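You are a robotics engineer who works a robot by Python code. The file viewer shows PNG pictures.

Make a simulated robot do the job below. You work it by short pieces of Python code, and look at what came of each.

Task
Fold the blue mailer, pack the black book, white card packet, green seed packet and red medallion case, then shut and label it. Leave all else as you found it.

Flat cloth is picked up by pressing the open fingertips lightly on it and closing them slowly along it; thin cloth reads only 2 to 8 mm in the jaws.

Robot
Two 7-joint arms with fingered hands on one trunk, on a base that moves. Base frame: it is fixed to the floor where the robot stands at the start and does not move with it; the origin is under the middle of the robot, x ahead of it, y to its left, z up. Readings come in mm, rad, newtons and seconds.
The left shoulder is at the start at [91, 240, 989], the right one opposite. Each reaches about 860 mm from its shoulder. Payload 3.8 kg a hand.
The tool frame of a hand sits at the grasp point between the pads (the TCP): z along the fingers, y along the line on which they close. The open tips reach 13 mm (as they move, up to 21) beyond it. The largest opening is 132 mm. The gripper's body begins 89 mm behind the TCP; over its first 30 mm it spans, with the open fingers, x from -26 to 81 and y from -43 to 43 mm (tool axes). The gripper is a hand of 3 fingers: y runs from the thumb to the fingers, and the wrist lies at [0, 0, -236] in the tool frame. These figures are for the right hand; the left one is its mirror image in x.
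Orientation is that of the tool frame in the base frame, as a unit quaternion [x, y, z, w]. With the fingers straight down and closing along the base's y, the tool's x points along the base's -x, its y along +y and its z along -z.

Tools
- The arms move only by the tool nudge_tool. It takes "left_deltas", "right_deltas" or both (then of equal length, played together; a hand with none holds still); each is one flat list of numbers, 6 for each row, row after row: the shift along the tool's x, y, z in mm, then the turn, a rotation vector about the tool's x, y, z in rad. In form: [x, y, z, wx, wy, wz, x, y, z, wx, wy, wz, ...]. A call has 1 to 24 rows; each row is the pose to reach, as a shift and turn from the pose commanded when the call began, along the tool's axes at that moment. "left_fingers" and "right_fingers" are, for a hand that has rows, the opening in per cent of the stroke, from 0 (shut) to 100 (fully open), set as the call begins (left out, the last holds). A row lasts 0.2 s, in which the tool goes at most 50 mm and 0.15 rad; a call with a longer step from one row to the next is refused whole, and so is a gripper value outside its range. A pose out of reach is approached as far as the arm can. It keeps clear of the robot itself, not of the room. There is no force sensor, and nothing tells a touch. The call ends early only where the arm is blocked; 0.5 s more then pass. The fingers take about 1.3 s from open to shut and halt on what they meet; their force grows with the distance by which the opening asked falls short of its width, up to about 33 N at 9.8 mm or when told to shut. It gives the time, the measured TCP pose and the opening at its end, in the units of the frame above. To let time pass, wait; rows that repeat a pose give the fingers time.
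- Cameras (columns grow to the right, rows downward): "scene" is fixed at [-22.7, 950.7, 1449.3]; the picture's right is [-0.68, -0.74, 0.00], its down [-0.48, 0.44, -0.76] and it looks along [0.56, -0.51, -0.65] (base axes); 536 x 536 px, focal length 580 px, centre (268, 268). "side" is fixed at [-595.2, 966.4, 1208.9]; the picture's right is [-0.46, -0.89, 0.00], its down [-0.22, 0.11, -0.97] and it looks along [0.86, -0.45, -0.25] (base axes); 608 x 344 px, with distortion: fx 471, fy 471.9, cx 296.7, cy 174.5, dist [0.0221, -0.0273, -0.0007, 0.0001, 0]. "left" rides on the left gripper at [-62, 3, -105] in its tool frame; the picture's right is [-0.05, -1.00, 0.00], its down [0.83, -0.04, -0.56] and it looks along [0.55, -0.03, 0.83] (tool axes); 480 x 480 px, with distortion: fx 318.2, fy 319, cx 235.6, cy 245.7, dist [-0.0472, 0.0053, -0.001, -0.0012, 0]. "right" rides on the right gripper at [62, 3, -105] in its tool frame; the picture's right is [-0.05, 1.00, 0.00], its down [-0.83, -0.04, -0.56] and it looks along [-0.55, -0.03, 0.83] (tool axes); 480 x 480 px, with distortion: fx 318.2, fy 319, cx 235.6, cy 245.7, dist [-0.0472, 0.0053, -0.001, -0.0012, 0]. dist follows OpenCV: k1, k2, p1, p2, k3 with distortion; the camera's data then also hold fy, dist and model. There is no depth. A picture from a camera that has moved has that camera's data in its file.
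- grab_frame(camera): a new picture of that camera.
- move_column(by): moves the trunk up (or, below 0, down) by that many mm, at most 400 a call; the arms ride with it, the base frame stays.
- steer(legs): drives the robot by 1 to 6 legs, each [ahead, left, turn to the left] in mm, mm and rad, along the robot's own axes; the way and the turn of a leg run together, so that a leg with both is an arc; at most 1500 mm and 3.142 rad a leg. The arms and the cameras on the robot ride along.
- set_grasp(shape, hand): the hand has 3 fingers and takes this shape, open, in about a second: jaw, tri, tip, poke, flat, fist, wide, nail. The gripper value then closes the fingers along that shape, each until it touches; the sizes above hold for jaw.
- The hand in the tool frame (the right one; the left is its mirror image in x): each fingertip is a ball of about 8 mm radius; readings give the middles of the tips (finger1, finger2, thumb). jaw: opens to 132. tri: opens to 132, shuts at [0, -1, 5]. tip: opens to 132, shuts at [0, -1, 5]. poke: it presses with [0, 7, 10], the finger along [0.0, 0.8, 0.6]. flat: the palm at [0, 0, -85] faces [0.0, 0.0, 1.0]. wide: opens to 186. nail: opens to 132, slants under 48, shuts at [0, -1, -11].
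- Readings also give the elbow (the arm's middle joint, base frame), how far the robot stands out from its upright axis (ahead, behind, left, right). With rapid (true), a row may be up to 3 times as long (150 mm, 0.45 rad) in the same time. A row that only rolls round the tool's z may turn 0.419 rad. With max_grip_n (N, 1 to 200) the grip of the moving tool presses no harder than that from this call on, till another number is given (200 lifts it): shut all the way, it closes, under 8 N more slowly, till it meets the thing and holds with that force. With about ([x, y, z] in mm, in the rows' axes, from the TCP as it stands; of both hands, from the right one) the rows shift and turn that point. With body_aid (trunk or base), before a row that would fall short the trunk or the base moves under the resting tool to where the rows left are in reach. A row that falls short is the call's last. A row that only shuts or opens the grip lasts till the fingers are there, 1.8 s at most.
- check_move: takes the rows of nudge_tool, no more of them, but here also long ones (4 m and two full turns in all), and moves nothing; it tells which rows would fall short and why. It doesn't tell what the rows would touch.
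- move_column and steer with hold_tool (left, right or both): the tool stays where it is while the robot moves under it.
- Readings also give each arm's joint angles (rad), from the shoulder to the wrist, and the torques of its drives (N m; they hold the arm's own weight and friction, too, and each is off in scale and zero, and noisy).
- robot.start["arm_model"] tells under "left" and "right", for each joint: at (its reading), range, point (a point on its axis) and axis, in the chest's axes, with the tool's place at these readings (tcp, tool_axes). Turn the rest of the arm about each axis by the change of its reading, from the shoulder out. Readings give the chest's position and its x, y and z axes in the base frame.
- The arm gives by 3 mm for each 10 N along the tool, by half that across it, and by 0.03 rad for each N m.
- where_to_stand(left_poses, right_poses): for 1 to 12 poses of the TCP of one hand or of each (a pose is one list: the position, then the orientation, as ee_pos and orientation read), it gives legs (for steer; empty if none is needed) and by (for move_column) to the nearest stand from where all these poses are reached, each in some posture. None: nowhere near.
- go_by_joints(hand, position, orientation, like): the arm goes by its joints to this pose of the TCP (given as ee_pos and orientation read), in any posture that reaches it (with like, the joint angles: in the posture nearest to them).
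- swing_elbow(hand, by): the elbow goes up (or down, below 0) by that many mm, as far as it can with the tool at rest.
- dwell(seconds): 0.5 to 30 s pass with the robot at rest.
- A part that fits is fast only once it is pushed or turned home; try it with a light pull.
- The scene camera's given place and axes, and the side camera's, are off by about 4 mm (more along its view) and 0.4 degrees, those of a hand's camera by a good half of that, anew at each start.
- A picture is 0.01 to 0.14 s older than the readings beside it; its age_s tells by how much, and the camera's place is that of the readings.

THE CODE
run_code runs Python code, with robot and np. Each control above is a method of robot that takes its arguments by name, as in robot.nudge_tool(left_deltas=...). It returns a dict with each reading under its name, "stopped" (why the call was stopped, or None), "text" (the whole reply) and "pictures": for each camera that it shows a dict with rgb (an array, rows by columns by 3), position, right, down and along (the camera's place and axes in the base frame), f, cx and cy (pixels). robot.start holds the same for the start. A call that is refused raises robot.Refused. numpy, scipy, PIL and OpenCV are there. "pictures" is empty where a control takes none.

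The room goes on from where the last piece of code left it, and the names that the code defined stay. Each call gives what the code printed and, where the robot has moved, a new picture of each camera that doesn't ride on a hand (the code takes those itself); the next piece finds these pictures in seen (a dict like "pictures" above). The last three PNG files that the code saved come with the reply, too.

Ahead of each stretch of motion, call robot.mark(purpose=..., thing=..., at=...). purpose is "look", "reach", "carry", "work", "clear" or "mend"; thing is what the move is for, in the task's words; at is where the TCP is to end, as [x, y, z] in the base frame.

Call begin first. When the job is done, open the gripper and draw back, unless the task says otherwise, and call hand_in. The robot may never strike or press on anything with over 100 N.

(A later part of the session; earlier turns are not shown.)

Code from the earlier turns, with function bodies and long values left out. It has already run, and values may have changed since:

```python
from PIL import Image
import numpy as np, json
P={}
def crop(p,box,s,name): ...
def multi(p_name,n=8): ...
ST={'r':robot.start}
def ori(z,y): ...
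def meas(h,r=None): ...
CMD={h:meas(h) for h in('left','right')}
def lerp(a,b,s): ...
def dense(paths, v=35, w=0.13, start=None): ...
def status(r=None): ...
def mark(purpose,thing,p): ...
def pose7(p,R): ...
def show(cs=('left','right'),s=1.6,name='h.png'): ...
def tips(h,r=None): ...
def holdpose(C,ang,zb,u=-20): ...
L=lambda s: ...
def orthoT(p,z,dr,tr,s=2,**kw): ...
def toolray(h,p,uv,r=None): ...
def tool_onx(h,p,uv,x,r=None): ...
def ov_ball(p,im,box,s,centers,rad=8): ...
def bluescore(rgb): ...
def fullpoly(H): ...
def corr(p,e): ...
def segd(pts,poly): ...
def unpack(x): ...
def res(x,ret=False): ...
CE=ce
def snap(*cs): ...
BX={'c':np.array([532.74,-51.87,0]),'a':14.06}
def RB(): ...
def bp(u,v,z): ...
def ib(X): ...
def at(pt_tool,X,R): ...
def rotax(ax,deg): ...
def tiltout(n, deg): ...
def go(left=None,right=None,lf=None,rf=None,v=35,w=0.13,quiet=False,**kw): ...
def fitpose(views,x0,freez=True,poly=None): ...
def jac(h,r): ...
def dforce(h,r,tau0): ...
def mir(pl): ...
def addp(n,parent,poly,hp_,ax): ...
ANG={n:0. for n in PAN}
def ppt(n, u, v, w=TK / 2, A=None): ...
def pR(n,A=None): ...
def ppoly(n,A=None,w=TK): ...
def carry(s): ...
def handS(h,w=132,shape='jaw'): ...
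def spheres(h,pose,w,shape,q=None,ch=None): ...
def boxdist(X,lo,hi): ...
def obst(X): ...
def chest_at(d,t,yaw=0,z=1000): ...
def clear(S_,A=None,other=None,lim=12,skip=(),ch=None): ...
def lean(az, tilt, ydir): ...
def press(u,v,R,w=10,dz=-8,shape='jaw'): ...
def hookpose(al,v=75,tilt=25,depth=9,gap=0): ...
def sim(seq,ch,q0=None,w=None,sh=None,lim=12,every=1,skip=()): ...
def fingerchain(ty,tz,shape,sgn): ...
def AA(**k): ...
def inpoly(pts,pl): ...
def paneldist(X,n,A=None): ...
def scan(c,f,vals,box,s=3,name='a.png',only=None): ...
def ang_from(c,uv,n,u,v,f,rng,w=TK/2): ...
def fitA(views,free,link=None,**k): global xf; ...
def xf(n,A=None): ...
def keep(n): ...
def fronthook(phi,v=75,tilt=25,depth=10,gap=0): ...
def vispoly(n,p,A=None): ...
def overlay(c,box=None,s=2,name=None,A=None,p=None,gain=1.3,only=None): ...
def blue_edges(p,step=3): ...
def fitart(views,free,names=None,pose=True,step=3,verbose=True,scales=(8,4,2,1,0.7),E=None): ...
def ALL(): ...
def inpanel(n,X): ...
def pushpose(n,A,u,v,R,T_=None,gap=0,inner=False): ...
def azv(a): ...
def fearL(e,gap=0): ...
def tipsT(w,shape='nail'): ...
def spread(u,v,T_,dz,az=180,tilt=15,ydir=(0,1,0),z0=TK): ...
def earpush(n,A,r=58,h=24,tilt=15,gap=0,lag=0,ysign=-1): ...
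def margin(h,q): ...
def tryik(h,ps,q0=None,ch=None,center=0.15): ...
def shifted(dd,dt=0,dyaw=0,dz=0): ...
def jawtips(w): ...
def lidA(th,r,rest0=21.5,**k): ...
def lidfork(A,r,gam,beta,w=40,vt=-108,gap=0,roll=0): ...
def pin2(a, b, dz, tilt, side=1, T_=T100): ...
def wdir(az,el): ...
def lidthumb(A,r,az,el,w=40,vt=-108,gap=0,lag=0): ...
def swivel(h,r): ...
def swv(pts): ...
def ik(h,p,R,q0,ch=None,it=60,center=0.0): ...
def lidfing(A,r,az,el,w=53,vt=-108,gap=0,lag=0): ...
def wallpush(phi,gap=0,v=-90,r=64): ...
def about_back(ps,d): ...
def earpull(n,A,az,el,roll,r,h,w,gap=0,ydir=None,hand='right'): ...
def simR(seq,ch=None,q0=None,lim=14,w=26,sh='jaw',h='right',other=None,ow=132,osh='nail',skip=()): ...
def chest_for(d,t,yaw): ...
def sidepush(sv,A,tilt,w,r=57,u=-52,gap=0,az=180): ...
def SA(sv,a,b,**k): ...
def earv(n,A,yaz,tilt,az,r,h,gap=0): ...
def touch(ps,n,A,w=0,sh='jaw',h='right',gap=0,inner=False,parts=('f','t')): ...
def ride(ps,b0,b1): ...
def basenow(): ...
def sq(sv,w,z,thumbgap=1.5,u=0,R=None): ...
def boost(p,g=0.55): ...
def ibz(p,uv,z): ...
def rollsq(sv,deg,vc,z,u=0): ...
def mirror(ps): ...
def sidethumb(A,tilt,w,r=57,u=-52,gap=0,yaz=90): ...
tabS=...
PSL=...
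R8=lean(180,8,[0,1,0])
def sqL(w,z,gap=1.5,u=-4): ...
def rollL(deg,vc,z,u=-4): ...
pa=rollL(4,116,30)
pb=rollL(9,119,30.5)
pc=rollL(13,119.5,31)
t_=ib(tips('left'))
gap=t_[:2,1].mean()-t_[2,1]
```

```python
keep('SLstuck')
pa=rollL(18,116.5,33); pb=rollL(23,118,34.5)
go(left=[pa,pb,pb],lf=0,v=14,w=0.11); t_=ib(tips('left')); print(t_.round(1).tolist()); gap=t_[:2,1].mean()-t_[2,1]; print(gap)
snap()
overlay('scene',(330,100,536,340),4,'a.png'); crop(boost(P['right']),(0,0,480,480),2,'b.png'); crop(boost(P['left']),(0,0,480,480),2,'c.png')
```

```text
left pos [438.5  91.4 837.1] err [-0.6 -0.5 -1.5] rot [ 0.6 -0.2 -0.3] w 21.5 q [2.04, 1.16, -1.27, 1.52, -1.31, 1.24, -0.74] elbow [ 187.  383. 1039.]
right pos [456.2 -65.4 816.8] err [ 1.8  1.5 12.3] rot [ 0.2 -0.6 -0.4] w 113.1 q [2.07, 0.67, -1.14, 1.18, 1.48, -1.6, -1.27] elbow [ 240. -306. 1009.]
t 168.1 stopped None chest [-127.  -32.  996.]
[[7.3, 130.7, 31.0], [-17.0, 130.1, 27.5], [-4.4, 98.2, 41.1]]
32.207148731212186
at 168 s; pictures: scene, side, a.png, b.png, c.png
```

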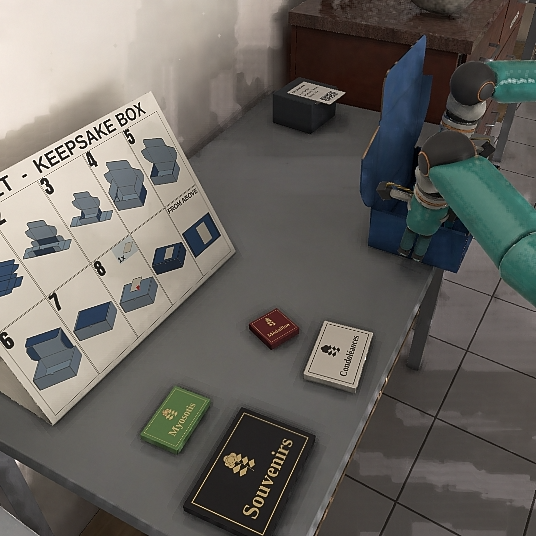

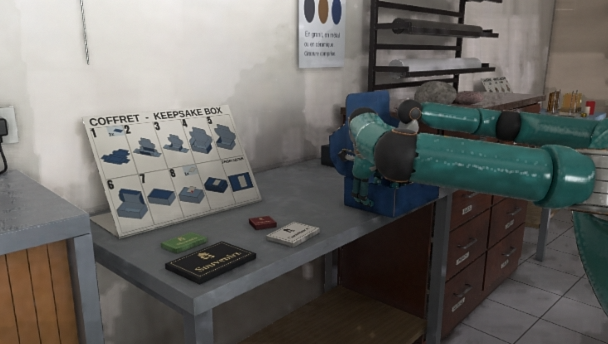

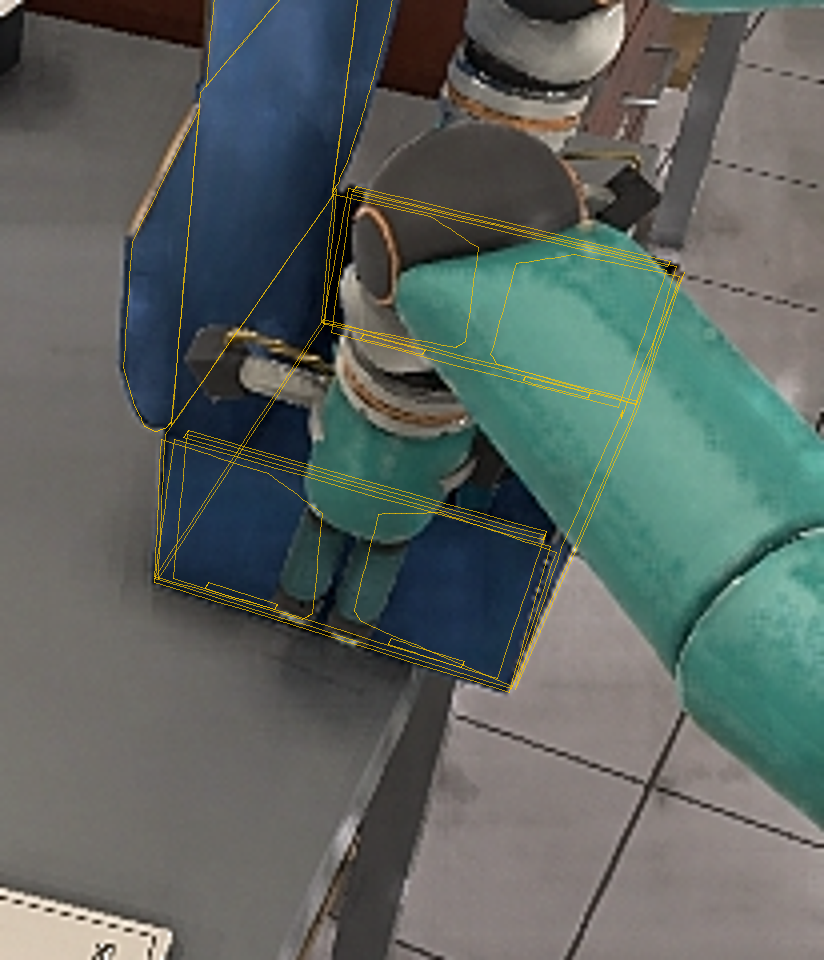

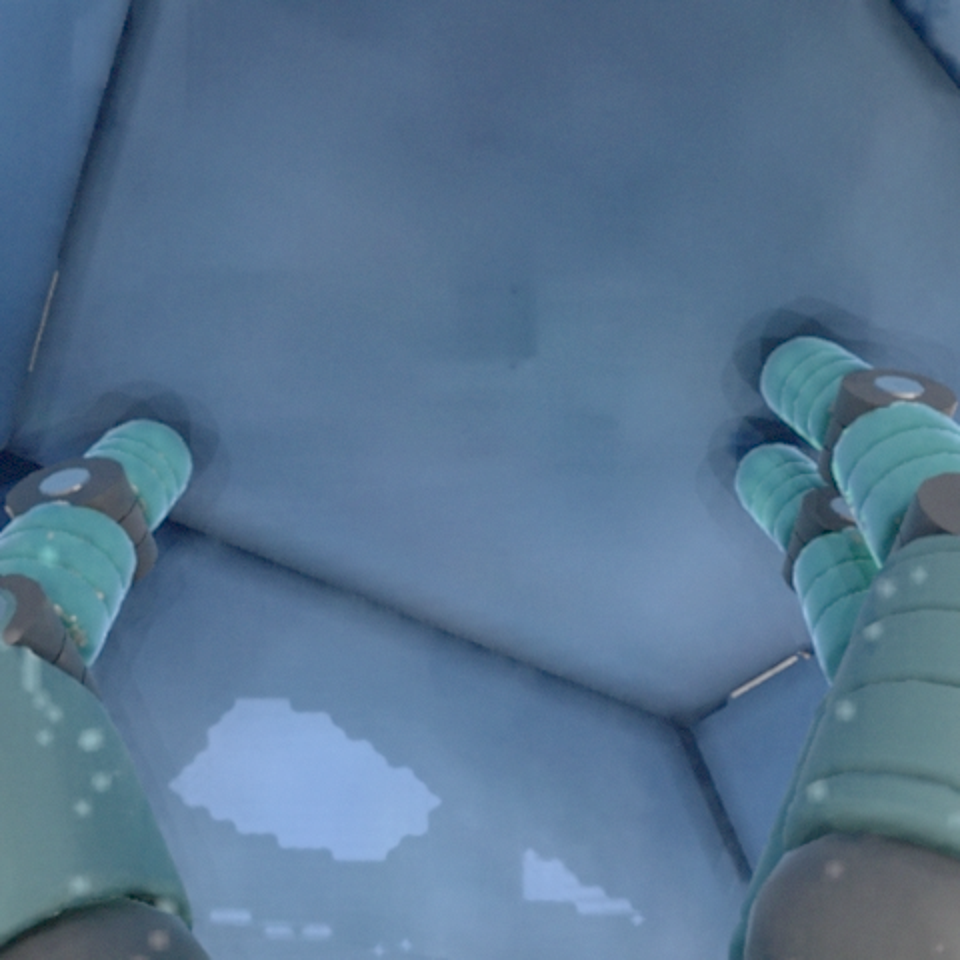

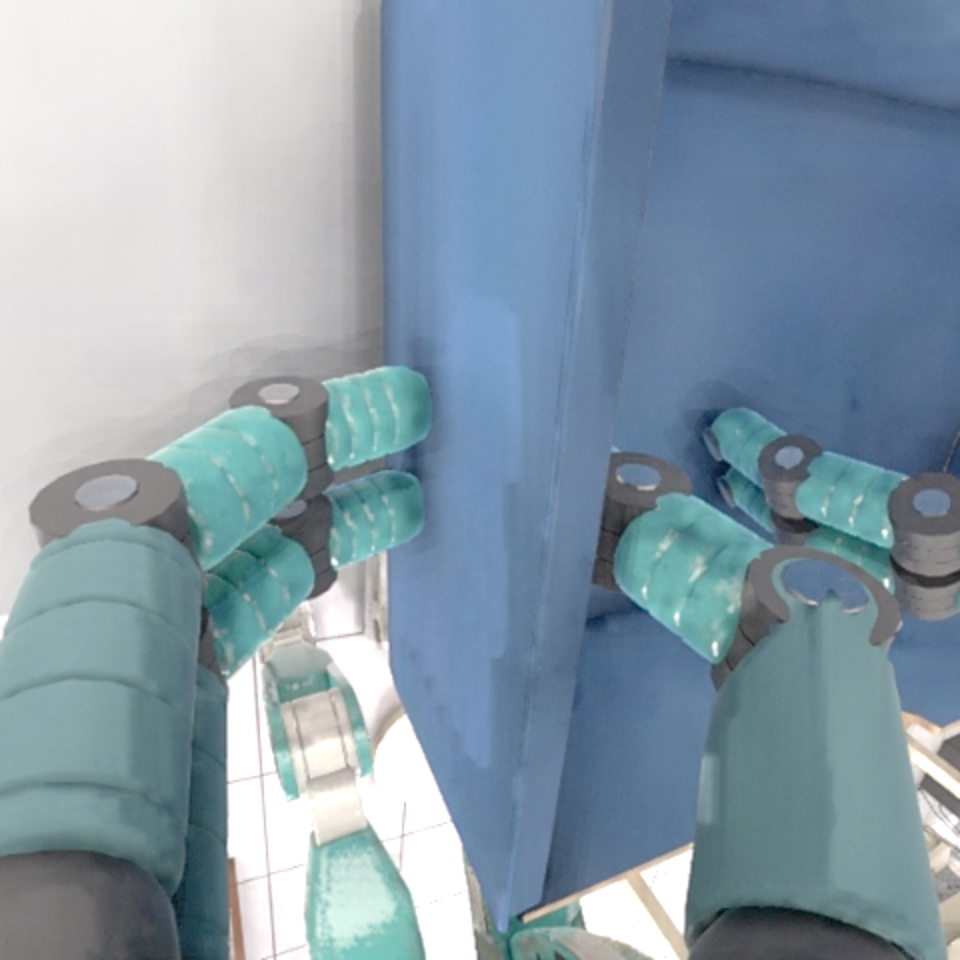

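```python
P['right']=corr(multi('right',8),CE['right']); pr=P['right']
crop(boost(pr),(320,290,440,450),7,'a.png'); crop(boost(pr),(0,100,70,240),8,'b.png')
for z in (1.5,3.7,6): print(z,ibz(pr,[[366,348],[399,329],[343,362]],z).tolist(),ibz(pr,[[28,137],[15.5,185]],z).tolist())
overlay('right',None,2,'c.png',p=boost(pr,.8))
print(ST['r']['left_fingertips'])
```

```text
1.5 [[56.7, 101.9, 1.5], [31.0, 102.5, 1.5], [77.5, 102.4, 1.5]] [[30.4, -111.9, 1.5], [53.7, -111.7, 1.5]]
3.7 [[54.7, 98.3, 3.7], [29.4, 98.9, 3.7], [75.1, 98.8, 3.7]] [[28.9, -111.2, 3.7], [51.7, -111.0, 3.7]]
6 [[52.5, 94.6, 6.0], [27.8, 95.2, 6.0], [72.5, 95.0, 6.0]] [[27.3, -110.5, 6.0], [49.6, -110.3, 6.0]]
[[-12.2, 13.0, 3.0], [12.4, 13.6, 3.0], [-0.4, -21.0, 4.4]]
at 168 s; pictures: a.png, b.png, c.png
```

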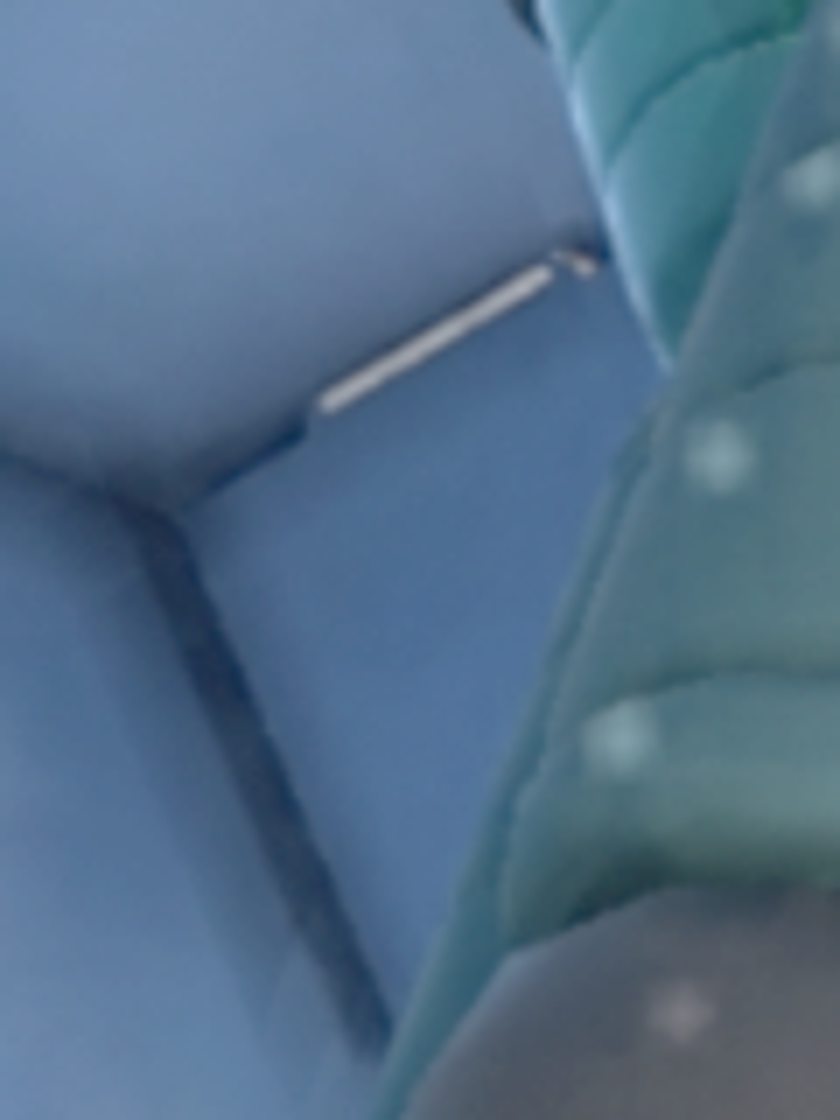

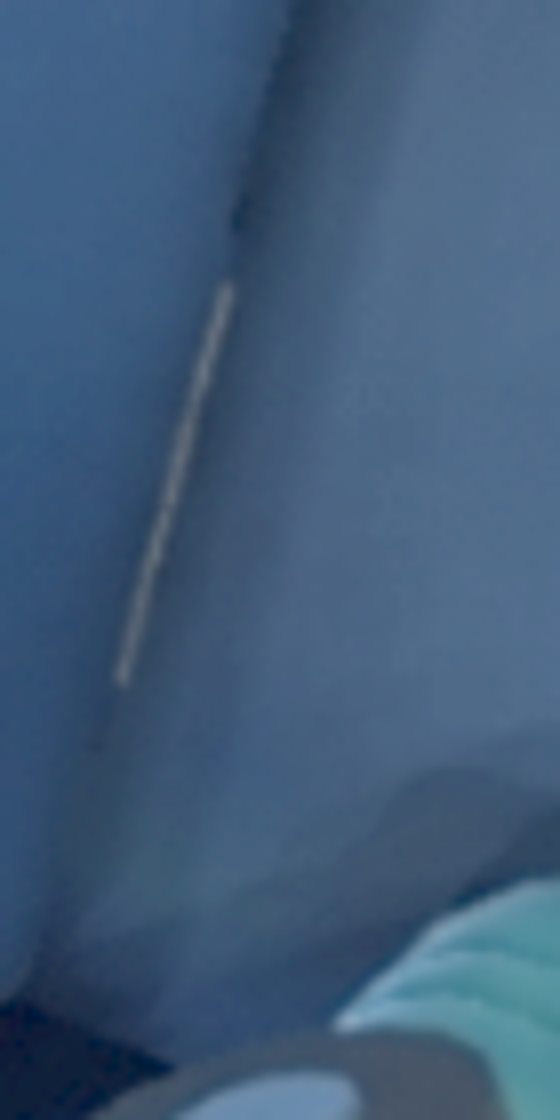

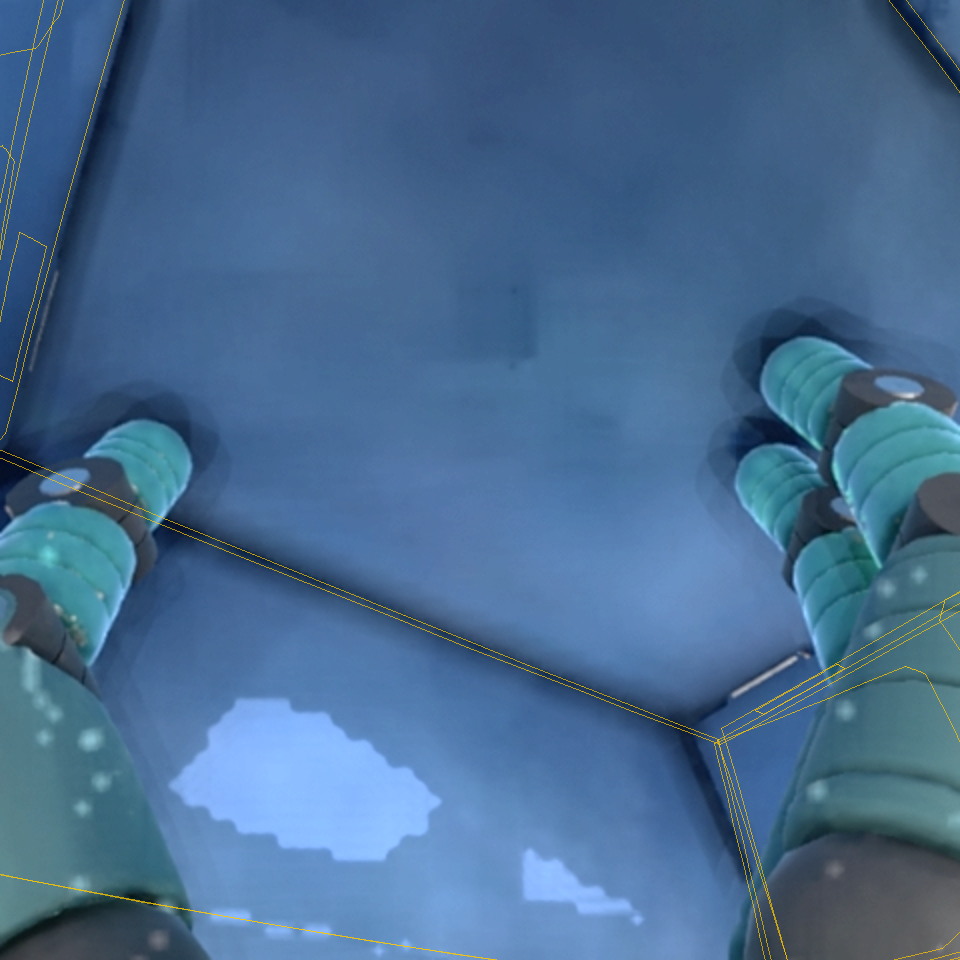

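```python
mark('mend','left side wall of the blue mailer',rollL(0,119,20)[0])
go(left=[rollL(11,111,33),rollL(0,109.5,26),rollL(-2,109.5,17)],lf=23,v=14,w=0.13); t_=ib(tips('left')); print(t_.round(1).tolist())
snap('left','right'); pr=P['right']
crop(boost(pr),(320,290,440,450),6,'a.png'); crop(boost(P['left']),(0,0,480,480),2,'c.png')
```

```text
left pos [440.6  82.7 824.5] err [1.5 1.2 3. ] rot [ 0.1 -0.2  0.1] w 31.0 q [2.2, 0.92, -1.44, 1.43, -1.53, 1.5, -0.57] elbow [ 222.  308. 1060.]
right pos [455.2 -64.8 816.1] err [ 0.7  2.1 11.6] rot [-0.1 -0.5 -0.4] w 112.0 q [2.07, 0.67, -1.14, 1.18, 1.48, -1.6, -1.27] elbow [ 240. -306. 1009.]
t 169.6 stopped None chest [-129.  -32.  997.]
[[8.9, 131.6, 22.9], [-14.2, 131.7, 18.9], [-2.4, 86.6, 19.2]]
at 170 s; pictures: scene, side, a.png, c.png
```

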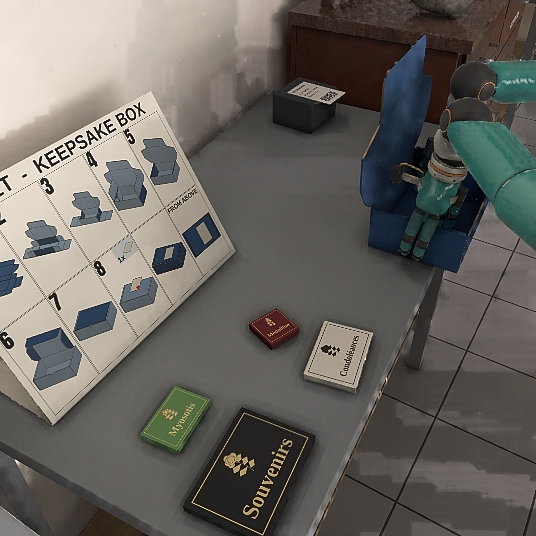

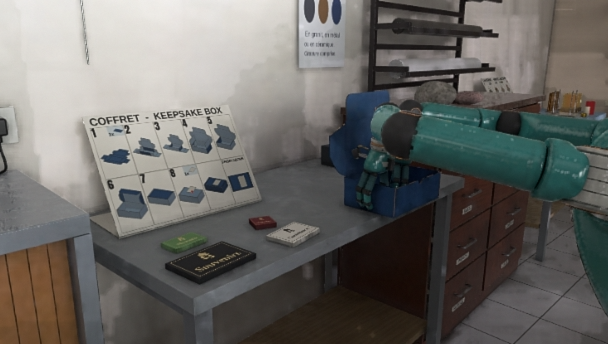

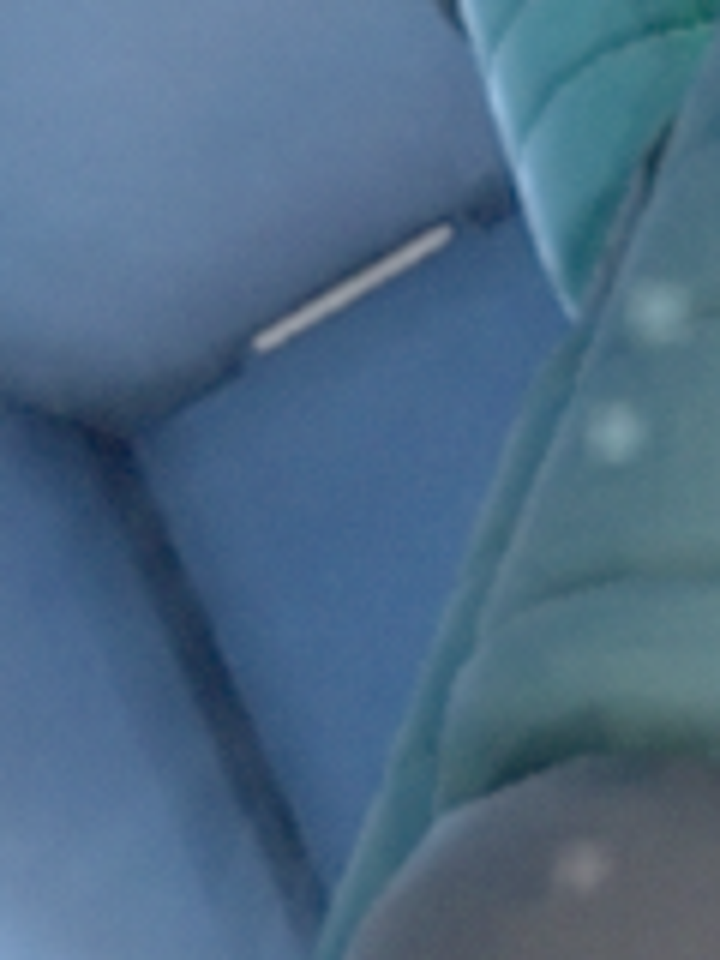

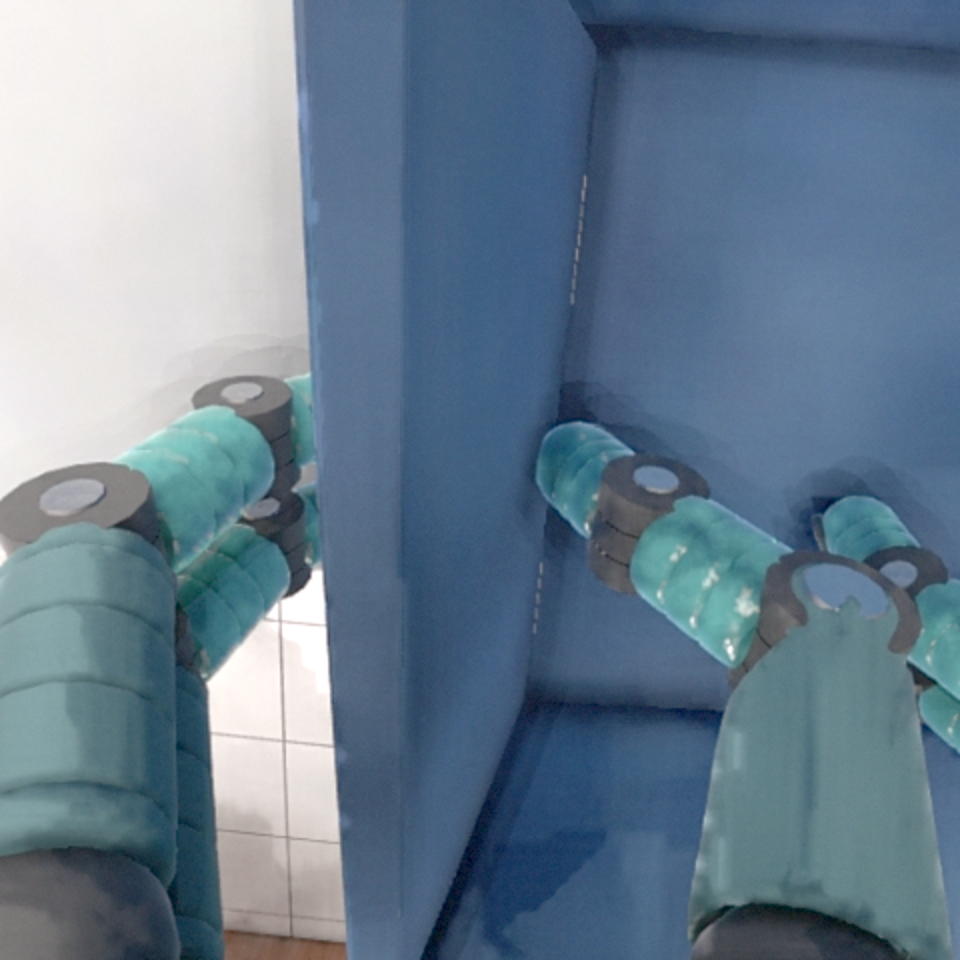

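```python
mark('work','left side wall of the blue mailer',rollL(0,119,20)[0])
pl=[rollL(2,112,18.5),rollL(7,115,20),rollL(12,118,21),rollL(15,119.5,21.5)]
go(left=pl+[pl[-1]],lf=0,v=14,w=0.11); t_=ib(tips('left')); print(t_.round(1).tolist()); gap=t_[:2,1].mean()-t_[2,1]; print(gap)
if gap<23:
    go(left=[rollL(6,120,22.5),rollL(-3,120,21)],v=14,w=0.16); print(ib(tips('left')).round(1).tolist())
snap(); pr=P['right']
crop(boost(pr),(320,290,440,450),6,'a.png'); crop(boost(P['left']),(0,0,480,480),2,'c.png')
```

```text
left pos [440.7  94.1 825. ] err [ 1.6  1.3 -0.8] rot [ 0.3 -0.2 -0.1] w 15.7 q [2.08, 1.1, -1.31, 1.51, -1.4, 1.31, -0.68] elbow [ 200.  365. 1040.]
right pos [456.3 -65.9 817.3] err [ 1.8  1.1 12.8] rot [ 0.5 -0.2 -0.4] w 112.8 q [2.07, 0.67, -1.13, 1.17, 1.49, -1.6, -1.28] elbow [ 242. -310. 1005.]
t 170.9 stopped None chest [-129.  -32.  997.]
[[8.9, 129.0, 22.6], [-14.6, 129.3, 19.6], [-3.1, 109.0, 27.1]]
20.151274963111902
Traceback (most recent call last):
  File "code121", line 5, in <module>
    go(left=[rollL(6,120,22.5),rollL(-3,120,21)],v=14,w=0.16); print(ib(tips('left')).round(1).tolist())
    ~~^^^^^^^^^^^^^^^^^^^^^^^^^^^^^^^^^^^^^^^^^^^^^^^^^^^^^^^
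  File "code20", line 12, in go
    r=robot.nudge_tool(**a,**kw); ST['r']=r
Refused: row 1 steps farther than a row can; nothing moved
at 171 s; pictures: scene, side
```

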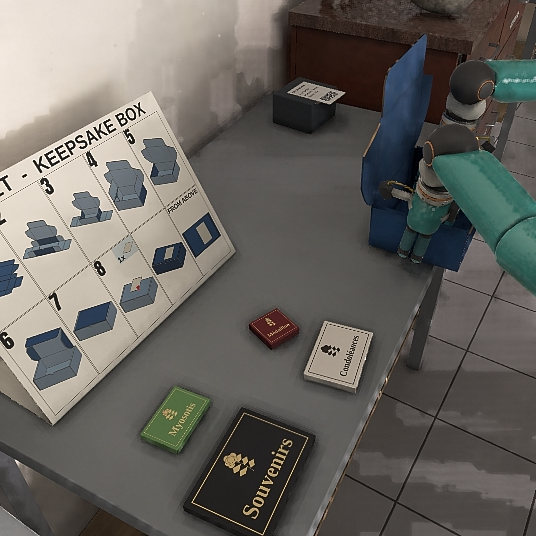

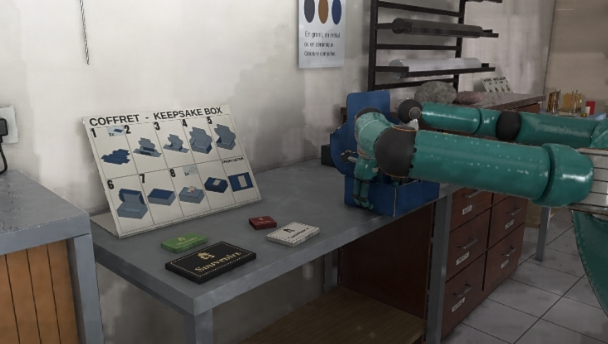

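```python
snap('right'); r0=P['right']
go(left=[rollL(7,120,22.5),rollL(-1,120,21.5),rollL(-5,120,20.5)],v=14,w=0.145); print(ib(tips('left')).round(1).tolist())
snap(); pr=P['right']
im=Image.new('RGB',(1440,960)); im.paste(crop(boost(r0),(320,290,440,450),6,'a.png'),(0,0)); im.paste(crop(boost(pr),(320,290,440,450),6,'a.png'),(720,0)); im.save('a.png'); crop(boost(P['left']),(0,0,480,480),2,'c.png')
```

```text
left pos [441.3  91.7 825.8] err [ 2.2 -0.1  0.9] rot [-0.1 -0.3 -0.3] w 11.7 q [2.18, 0.91, -1.44, 1.43, -1.57, 1.53, -0.58] elbow [ 222.  304. 1065.]
right pos [456.4 -65.4 817. ] err [ 1.9  1.6 12.5] rot [ 0.  -0.5 -0. ] w 112.3 q [2.05, 0.66, -1.14, 1.17, 1.48, -1.58, -1.28] elbow [ 239. -308. 1009.]
t 171.9 stopped None chest [-130.  -30. 1005.]
[[10.5, 128.6, 24.4], [-14.0, 128.6, 19.8], [-2.1, 109.2, 22.7]]
at 172 s; pictures: scene, side, a.png, c.png
```

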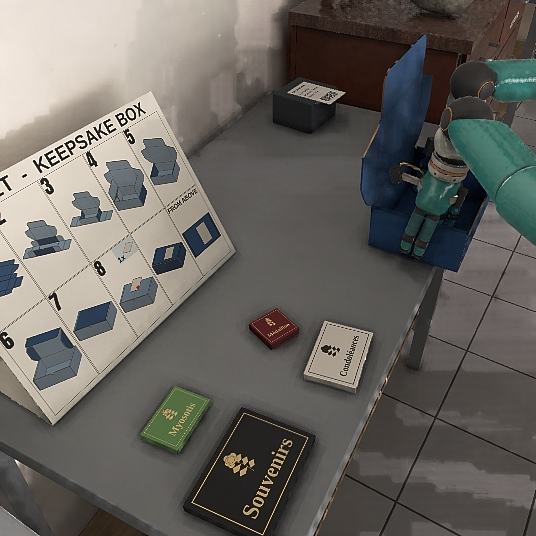

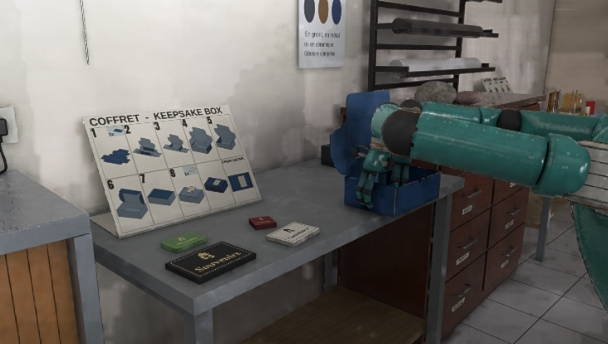

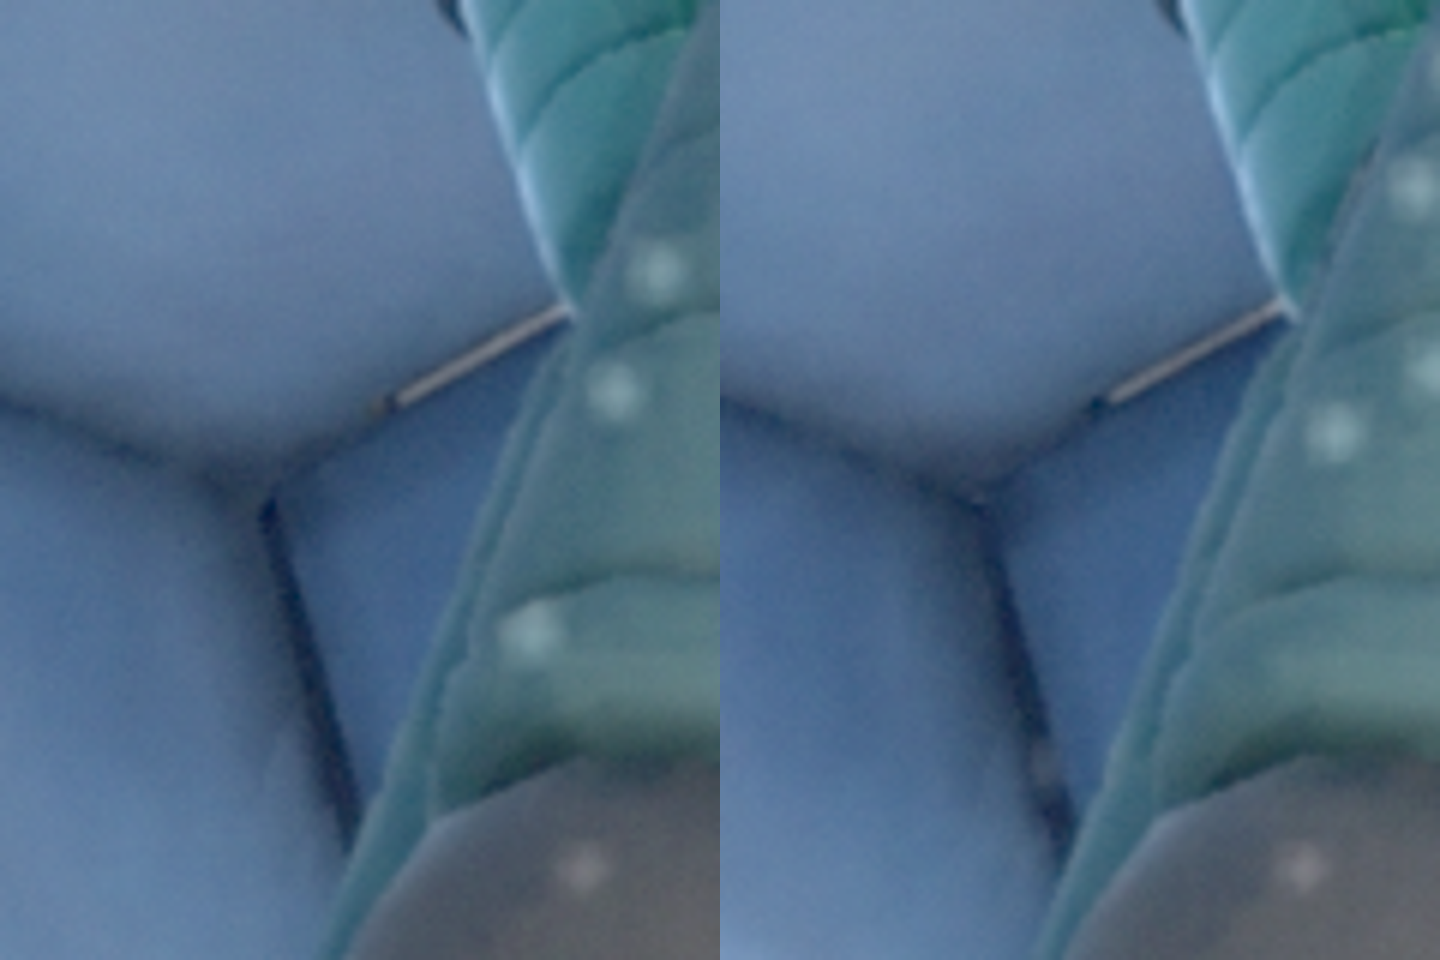

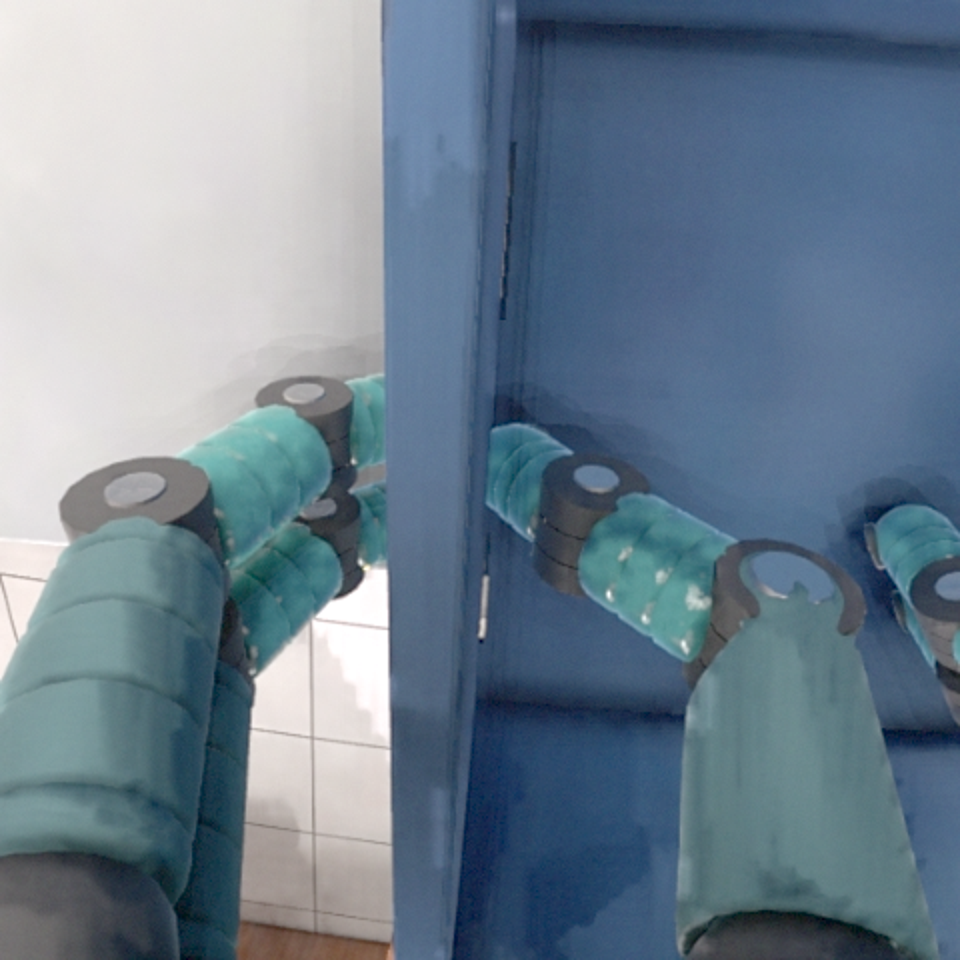

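```python
keep('SLlocked'); ANG.update(sideL=89.5,spineL=88,innerL=90.5,fearL=90,bearL=90,front=89.5)
fitart([P['scene'],P['side']],['back','lid'],scales=(4,2,1,.7))
def flapfork(n,A,az,el,h,wv,w=26,gap=0,thumb=True,hand='left',roll=0):
    sv=1 if n[-1]=='L' else -1; wd=wdir(az,el); y0=np.cross([0,0,1.],wd)*sv*(1 if thumb else -1)
    R=rotax(wd,roll)@ori(-wd,y0); T_=jawtips(w)[2:] if thumb else jawtips(w)[:2]; k=(T_@R.T)[:,2].argmin()
    ps=at(T_[k],ppt(n,156.3+h,sv*(113+wv),-8.3-gap,A),R)
    return touch(ps,n,A,w,h=hand,gap=gap,parts=('t',) if thumb else ('f',))
tabL=[(0,104,28,48,44,7,86),(15,105,28,48,44,0,89),(35,108,28,49,45,0,89.5),(60,114,28,52,47,0,89),(85,122,28,55,48,0,87.5),(108,132,28,58,50,0,86),(130,142,28,60,52,0,85.5)]
PFl=[flapfork('flapL',AA(flapL=e,back=b),az,el,h,wv,gap=g) for e,az,el,h,wv,g,b in tabL]
for p_,t in zip(PFl,tabL): print(inpanel('base',jawtips(26)@p_[1].T+p_[0]).round().tolist(), p_[1][:,1].round(2))
c0=CMD['left']; u1=(rollL(-2,119,50)); u2=rollL(0,122,98); Fa=(PFl[0][0]+RB()@[-4,44,14],PFl[0][1]); m=(bp(35,205,128),lerp(u2,Fa,0.6)[1])
rows=dense({'left':[u1,u2,m,Fa,PFl[0]]},35,0.145)['left']
q=simR([(r_,AA(),26) for r_ in rows]+[(p_,AA(flapL=t[0],back=t[6]),26) for p_,t in zip(PFl,tabL)],h='left',ow=112,osh='jaw',lim=12)
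```

```text
box [444.7 -28.9] -0.78 {'back': 87.8, 'lid': -0.8} med 0.61
[[66.0, 140.0, 134.0], [63.0, 151.0, 113.0], [106.0, 157.0, 124.0]] [-0.97 -0.23  0.  ]
[[41.0, 141.0, 136.0], [38.0, 152.0, 114.0], [81.0, 158.0, 126.0]] [-0.97 -0.25  0.  ]
[[25.0, 136.0, 137.0], [22.0, 147.0, 116.0], [64.0, 156.0, 127.0]] [-0.96 -0.3   0.  ]
[[11.0, 122.0, 141.0], [6.0, 132.0, 120.0], [47.0, 145.0, 131.0]] [-0.92 -0.39 -0.  ]
[[6.0, 99.0, 145.0], [0.0, 109.0, 124.0], [40.0, 128.0, 135.0]] [-0.86 -0.52 -0.  ]
[[12.0, 74.0, 150.0], [4.0, 82.0, 128.0], [40.0, 107.0, 139.0]] [-0.75 -0.66  0.  ]
[[24.0, 50.0, 152.0], [15.0, 57.0, 130.0], [45.0, 87.0, 141.0]] [-0.63 -0.78  0.  ]
0 ok m0.60 j6 q7 -0.6 elb [ 210.  305. 1111.] cab 479 ['f2-bearL 11', 'f2-fearL 10', 'f2-sideL 8', 't2-innerL 9']
1 ok m0.56 j1 q7 -0.7 elb [ 206.  307. 1123.] cab 481 ['f2-sideL 9', 't2-spineL 10', 't2-innerL 8']
2 ok m0.52 j1 q7 -0.7 elb [ 200.  308. 1135.] cab 483 []
3 ok m0.52 j1 q7 -0.7 elb [ 200.  312. 1133.] cab 494 []
4 ok m0.53 j1 q7 -0.7 elb [ 199.  315. 1131.] cab 506 ['cam-flapL 11']
5 ok m0.54 j6 q7 -0.6 elb [ 199.  319. 1128.] cab 520 ['cam-flapL 10']
6 ok m0.52 j6 q7 -0.6 elb [ 199.  323. 1123.] cab 535 []
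7 ok m0.51 j6 q7 -0.6 elb [ 199.  326. 1118.] cab 550 []
8 ok m0.49 j6 q7 -0.5 elb [ 200.  330. 1113.] cab 566 []
9 ok m0.48 j6 q7 -0.5 elb [ 200.  334. 1107.] cab 581 ['t0-flapL 11']
10 ok m0.47 j6 q7 -0.5 elb [ 199.  339. 1100.] cab 592 ['t0-flapL 8']
11 ok m0.46 j6 q7 -0.4 elb [ 198.  345. 1094.] cab 603 []
12 ok m0.48 j6 q7 -0.3 elb [ 199.  347. 1087.] cab 604 []
13 ok m0.51 j6 q7 -0.2 elb [ 199.  351. 1080.] cab 605 []
14 ok m0.56 j6 q7 -0.2 elb [ 196.  358. 1075.] cab 603 ['t2-flapL 12']
15 ok m0.63 j6 q7 -0.1 elb [ 193.  366. 1071.] cab 600 ['t2-flapL 11']
16 ok m0.71 j6 q7 0.0 elb [ 187.  376. 1068.] cab 597 []
17 ok m0.80 j6 q7 0.1 elb [ 181.  386. 1066.] cab 594 []
18 ok m0.82 j1 q7 0.1 elb [ 185.  381. 1064.] cab 572 ['t2-flapL 9']
19 ok m0.82 j1 q7 0.1 elb [ 189.  375. 1062.] cab 550 ['t2-flapL 11']
20 ok m0.82 j1 q7 0.1 elb [ 189.  375. 1062.] cab 550 ['t2-flapL 7']
21 ok m0.80 j1 q7 0.2 elb [ 167.  403. 1073.] cab 551 ['t2-flapL 0']
22 ok m0.77 j1 q7 0.2 elb [ 148.  421. 1081.] cab 547 ['t2-flapL 0']
23 ok m0.72 j1 q7 0.4 elb [ 128.  437. 1093.] cab 534 ['t2-flapL 0']
24 ok m0.66 j1 q7 0.7 elb [ 119.  441. 1103.] cab 511 ['t2-flapL 0']
25 ok m0.61 j1 q7 1.7 elb [ 125.  433. 1111.] cab 485 ['t2-flapL 0']
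26 ok m0.42 j7 q7 2.6 elb [ 143.  413. 1114.] cab 460 ['t2-flapL 0']
at 172 s; pictures: none, as the robot has not moved
```

```python
import inspect
snap()
status()
print(BX,ANG)
def pp(ps):
    p,R=ps; return 'p',ib(p).round(1).tolist(),'z',(RB().T@R[:,2]).round(2).tolist(),'y',(RB().T@R[:,1]).round(2).tolist()
for nm in ['u1','u2','m','Fa']: print(nm,pp(globals()[nm]))
print(tabL)
for x in PFl: print(pp(x[0]) if isinstance(x[0],tuple) else pp(x))
overlay('scene',None,2,'a.png'); overlay('side',None,2,'b.png')
```

```text
left pos [441.3  91.7 825.8] err [ 2.2 -0.1  0.9] rot [-0.1 -0.3 -0.3] w 11.7 q [2.18, 0.91, -1.44, 1.43, -1.57, 1.53, -0.58] elbow [ 222.  304. 1065.]
right pos [456.4 -65.4 817. ] err [ 1.9  1.6 12.5] rot [ 0.  -0.5 -0. ] w 112.3 q [2.05, 0.66, -1.14, 1.17, 1.48, -1.58, -1.28] elbow [ 239. -308. 1009.]
t 171.9 stopped None chest [-130.  -30. 1005.]
{'c': array([444.694988  , -28.90132221,   0.        ]), 'a': -0.7777232812770186} {'base': 0.0, 'front': 89.5, 'back': 87.77853307117265, 'lid': -0.760412230324067, 'tuck': 0, 'bearL': 90, 'fearL': 90, 'flapL': 0, 'sideL': 89.5, 'spineL': 88, 'innerL': 90.5, 'bearR': 90, 'fearR': 90, 'flapR': 0, 'sideR': 89.5, 'spineR': 88, 'innerR': 90.5, 'tip': 0, 'slotbL': 0.0, 'slotfL': 0.0, 'slotbR': 0.0, 'slotfR': 0.0}
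u1 ('p', [-4.6, 118.8, 54.5], 'z', [0.14, 0.04, -0.99], 'y', [-0.01, 1.0, 0.03])
u2 ('p', [-4.6, 122.0, 102.5], 'z', [0.14, 0.0, -0.99], 'y', [-0.01, 1.0, -0.0])
m ('p', [35.0, 205.0, 128.0], 'z', [-0.05, -0.62, -0.78], 'y', [-0.86, 0.43, -0.29])
Fa ('p', [79.9, 199.1, 139.6], 'z', [0.21, -0.86, -0.47], 'y', [-0.97, -0.24, 0.0])
[(0, 104, 28, 48, 44, 7, 86), (15, 105, 28, 48, 44, 0, 89), (35, 108, 28, 49, 45, 0, 89.5), (60, 114, 28, 52, 47, 0, 89), (85, 122, 28, 55, 48, 0, 87.5), (108, 132, 28, 58, 50, 0, 86), (130, 142, 28, 60, 52, 0, 85.5)]
('p', [83.9, 155.1, 125.6], 'z', [0.21, -0.86, -0.47], 'y', [-0.97, -0.24, 0.0])
('p', [58.9, 155.8, 127.4], 'z', [0.23, -0.85, -0.47], 'y', [-0.97, -0.26, 0.0])
('p', [42.3, 152.3, 128.7], 'z', [0.27, -0.84, -0.47], 'y', [-0.95, -0.31, 0.0])
('p', [25.9, 139.7, 132.4], 'z', [0.36, -0.81, -0.47], 'y', [-0.91, -0.41, -0.0])
('p', [19.1, 118.8, 136.9], 'z', [0.47, -0.75, -0.47], 'y', [-0.85, -0.53, -0.0])
('p', [20.9, 95.3, 141.2], 'z', [0.59, -0.66, -0.47], 'y', [-0.74, -0.67, 0.0])
('p', [28.9, 72.3, 143.1], 'z', [0.7, -0.54, -0.47], 'y', [-0.62, -0.79, 0.0])
at 172 s; pictures: a.png, b.png
```

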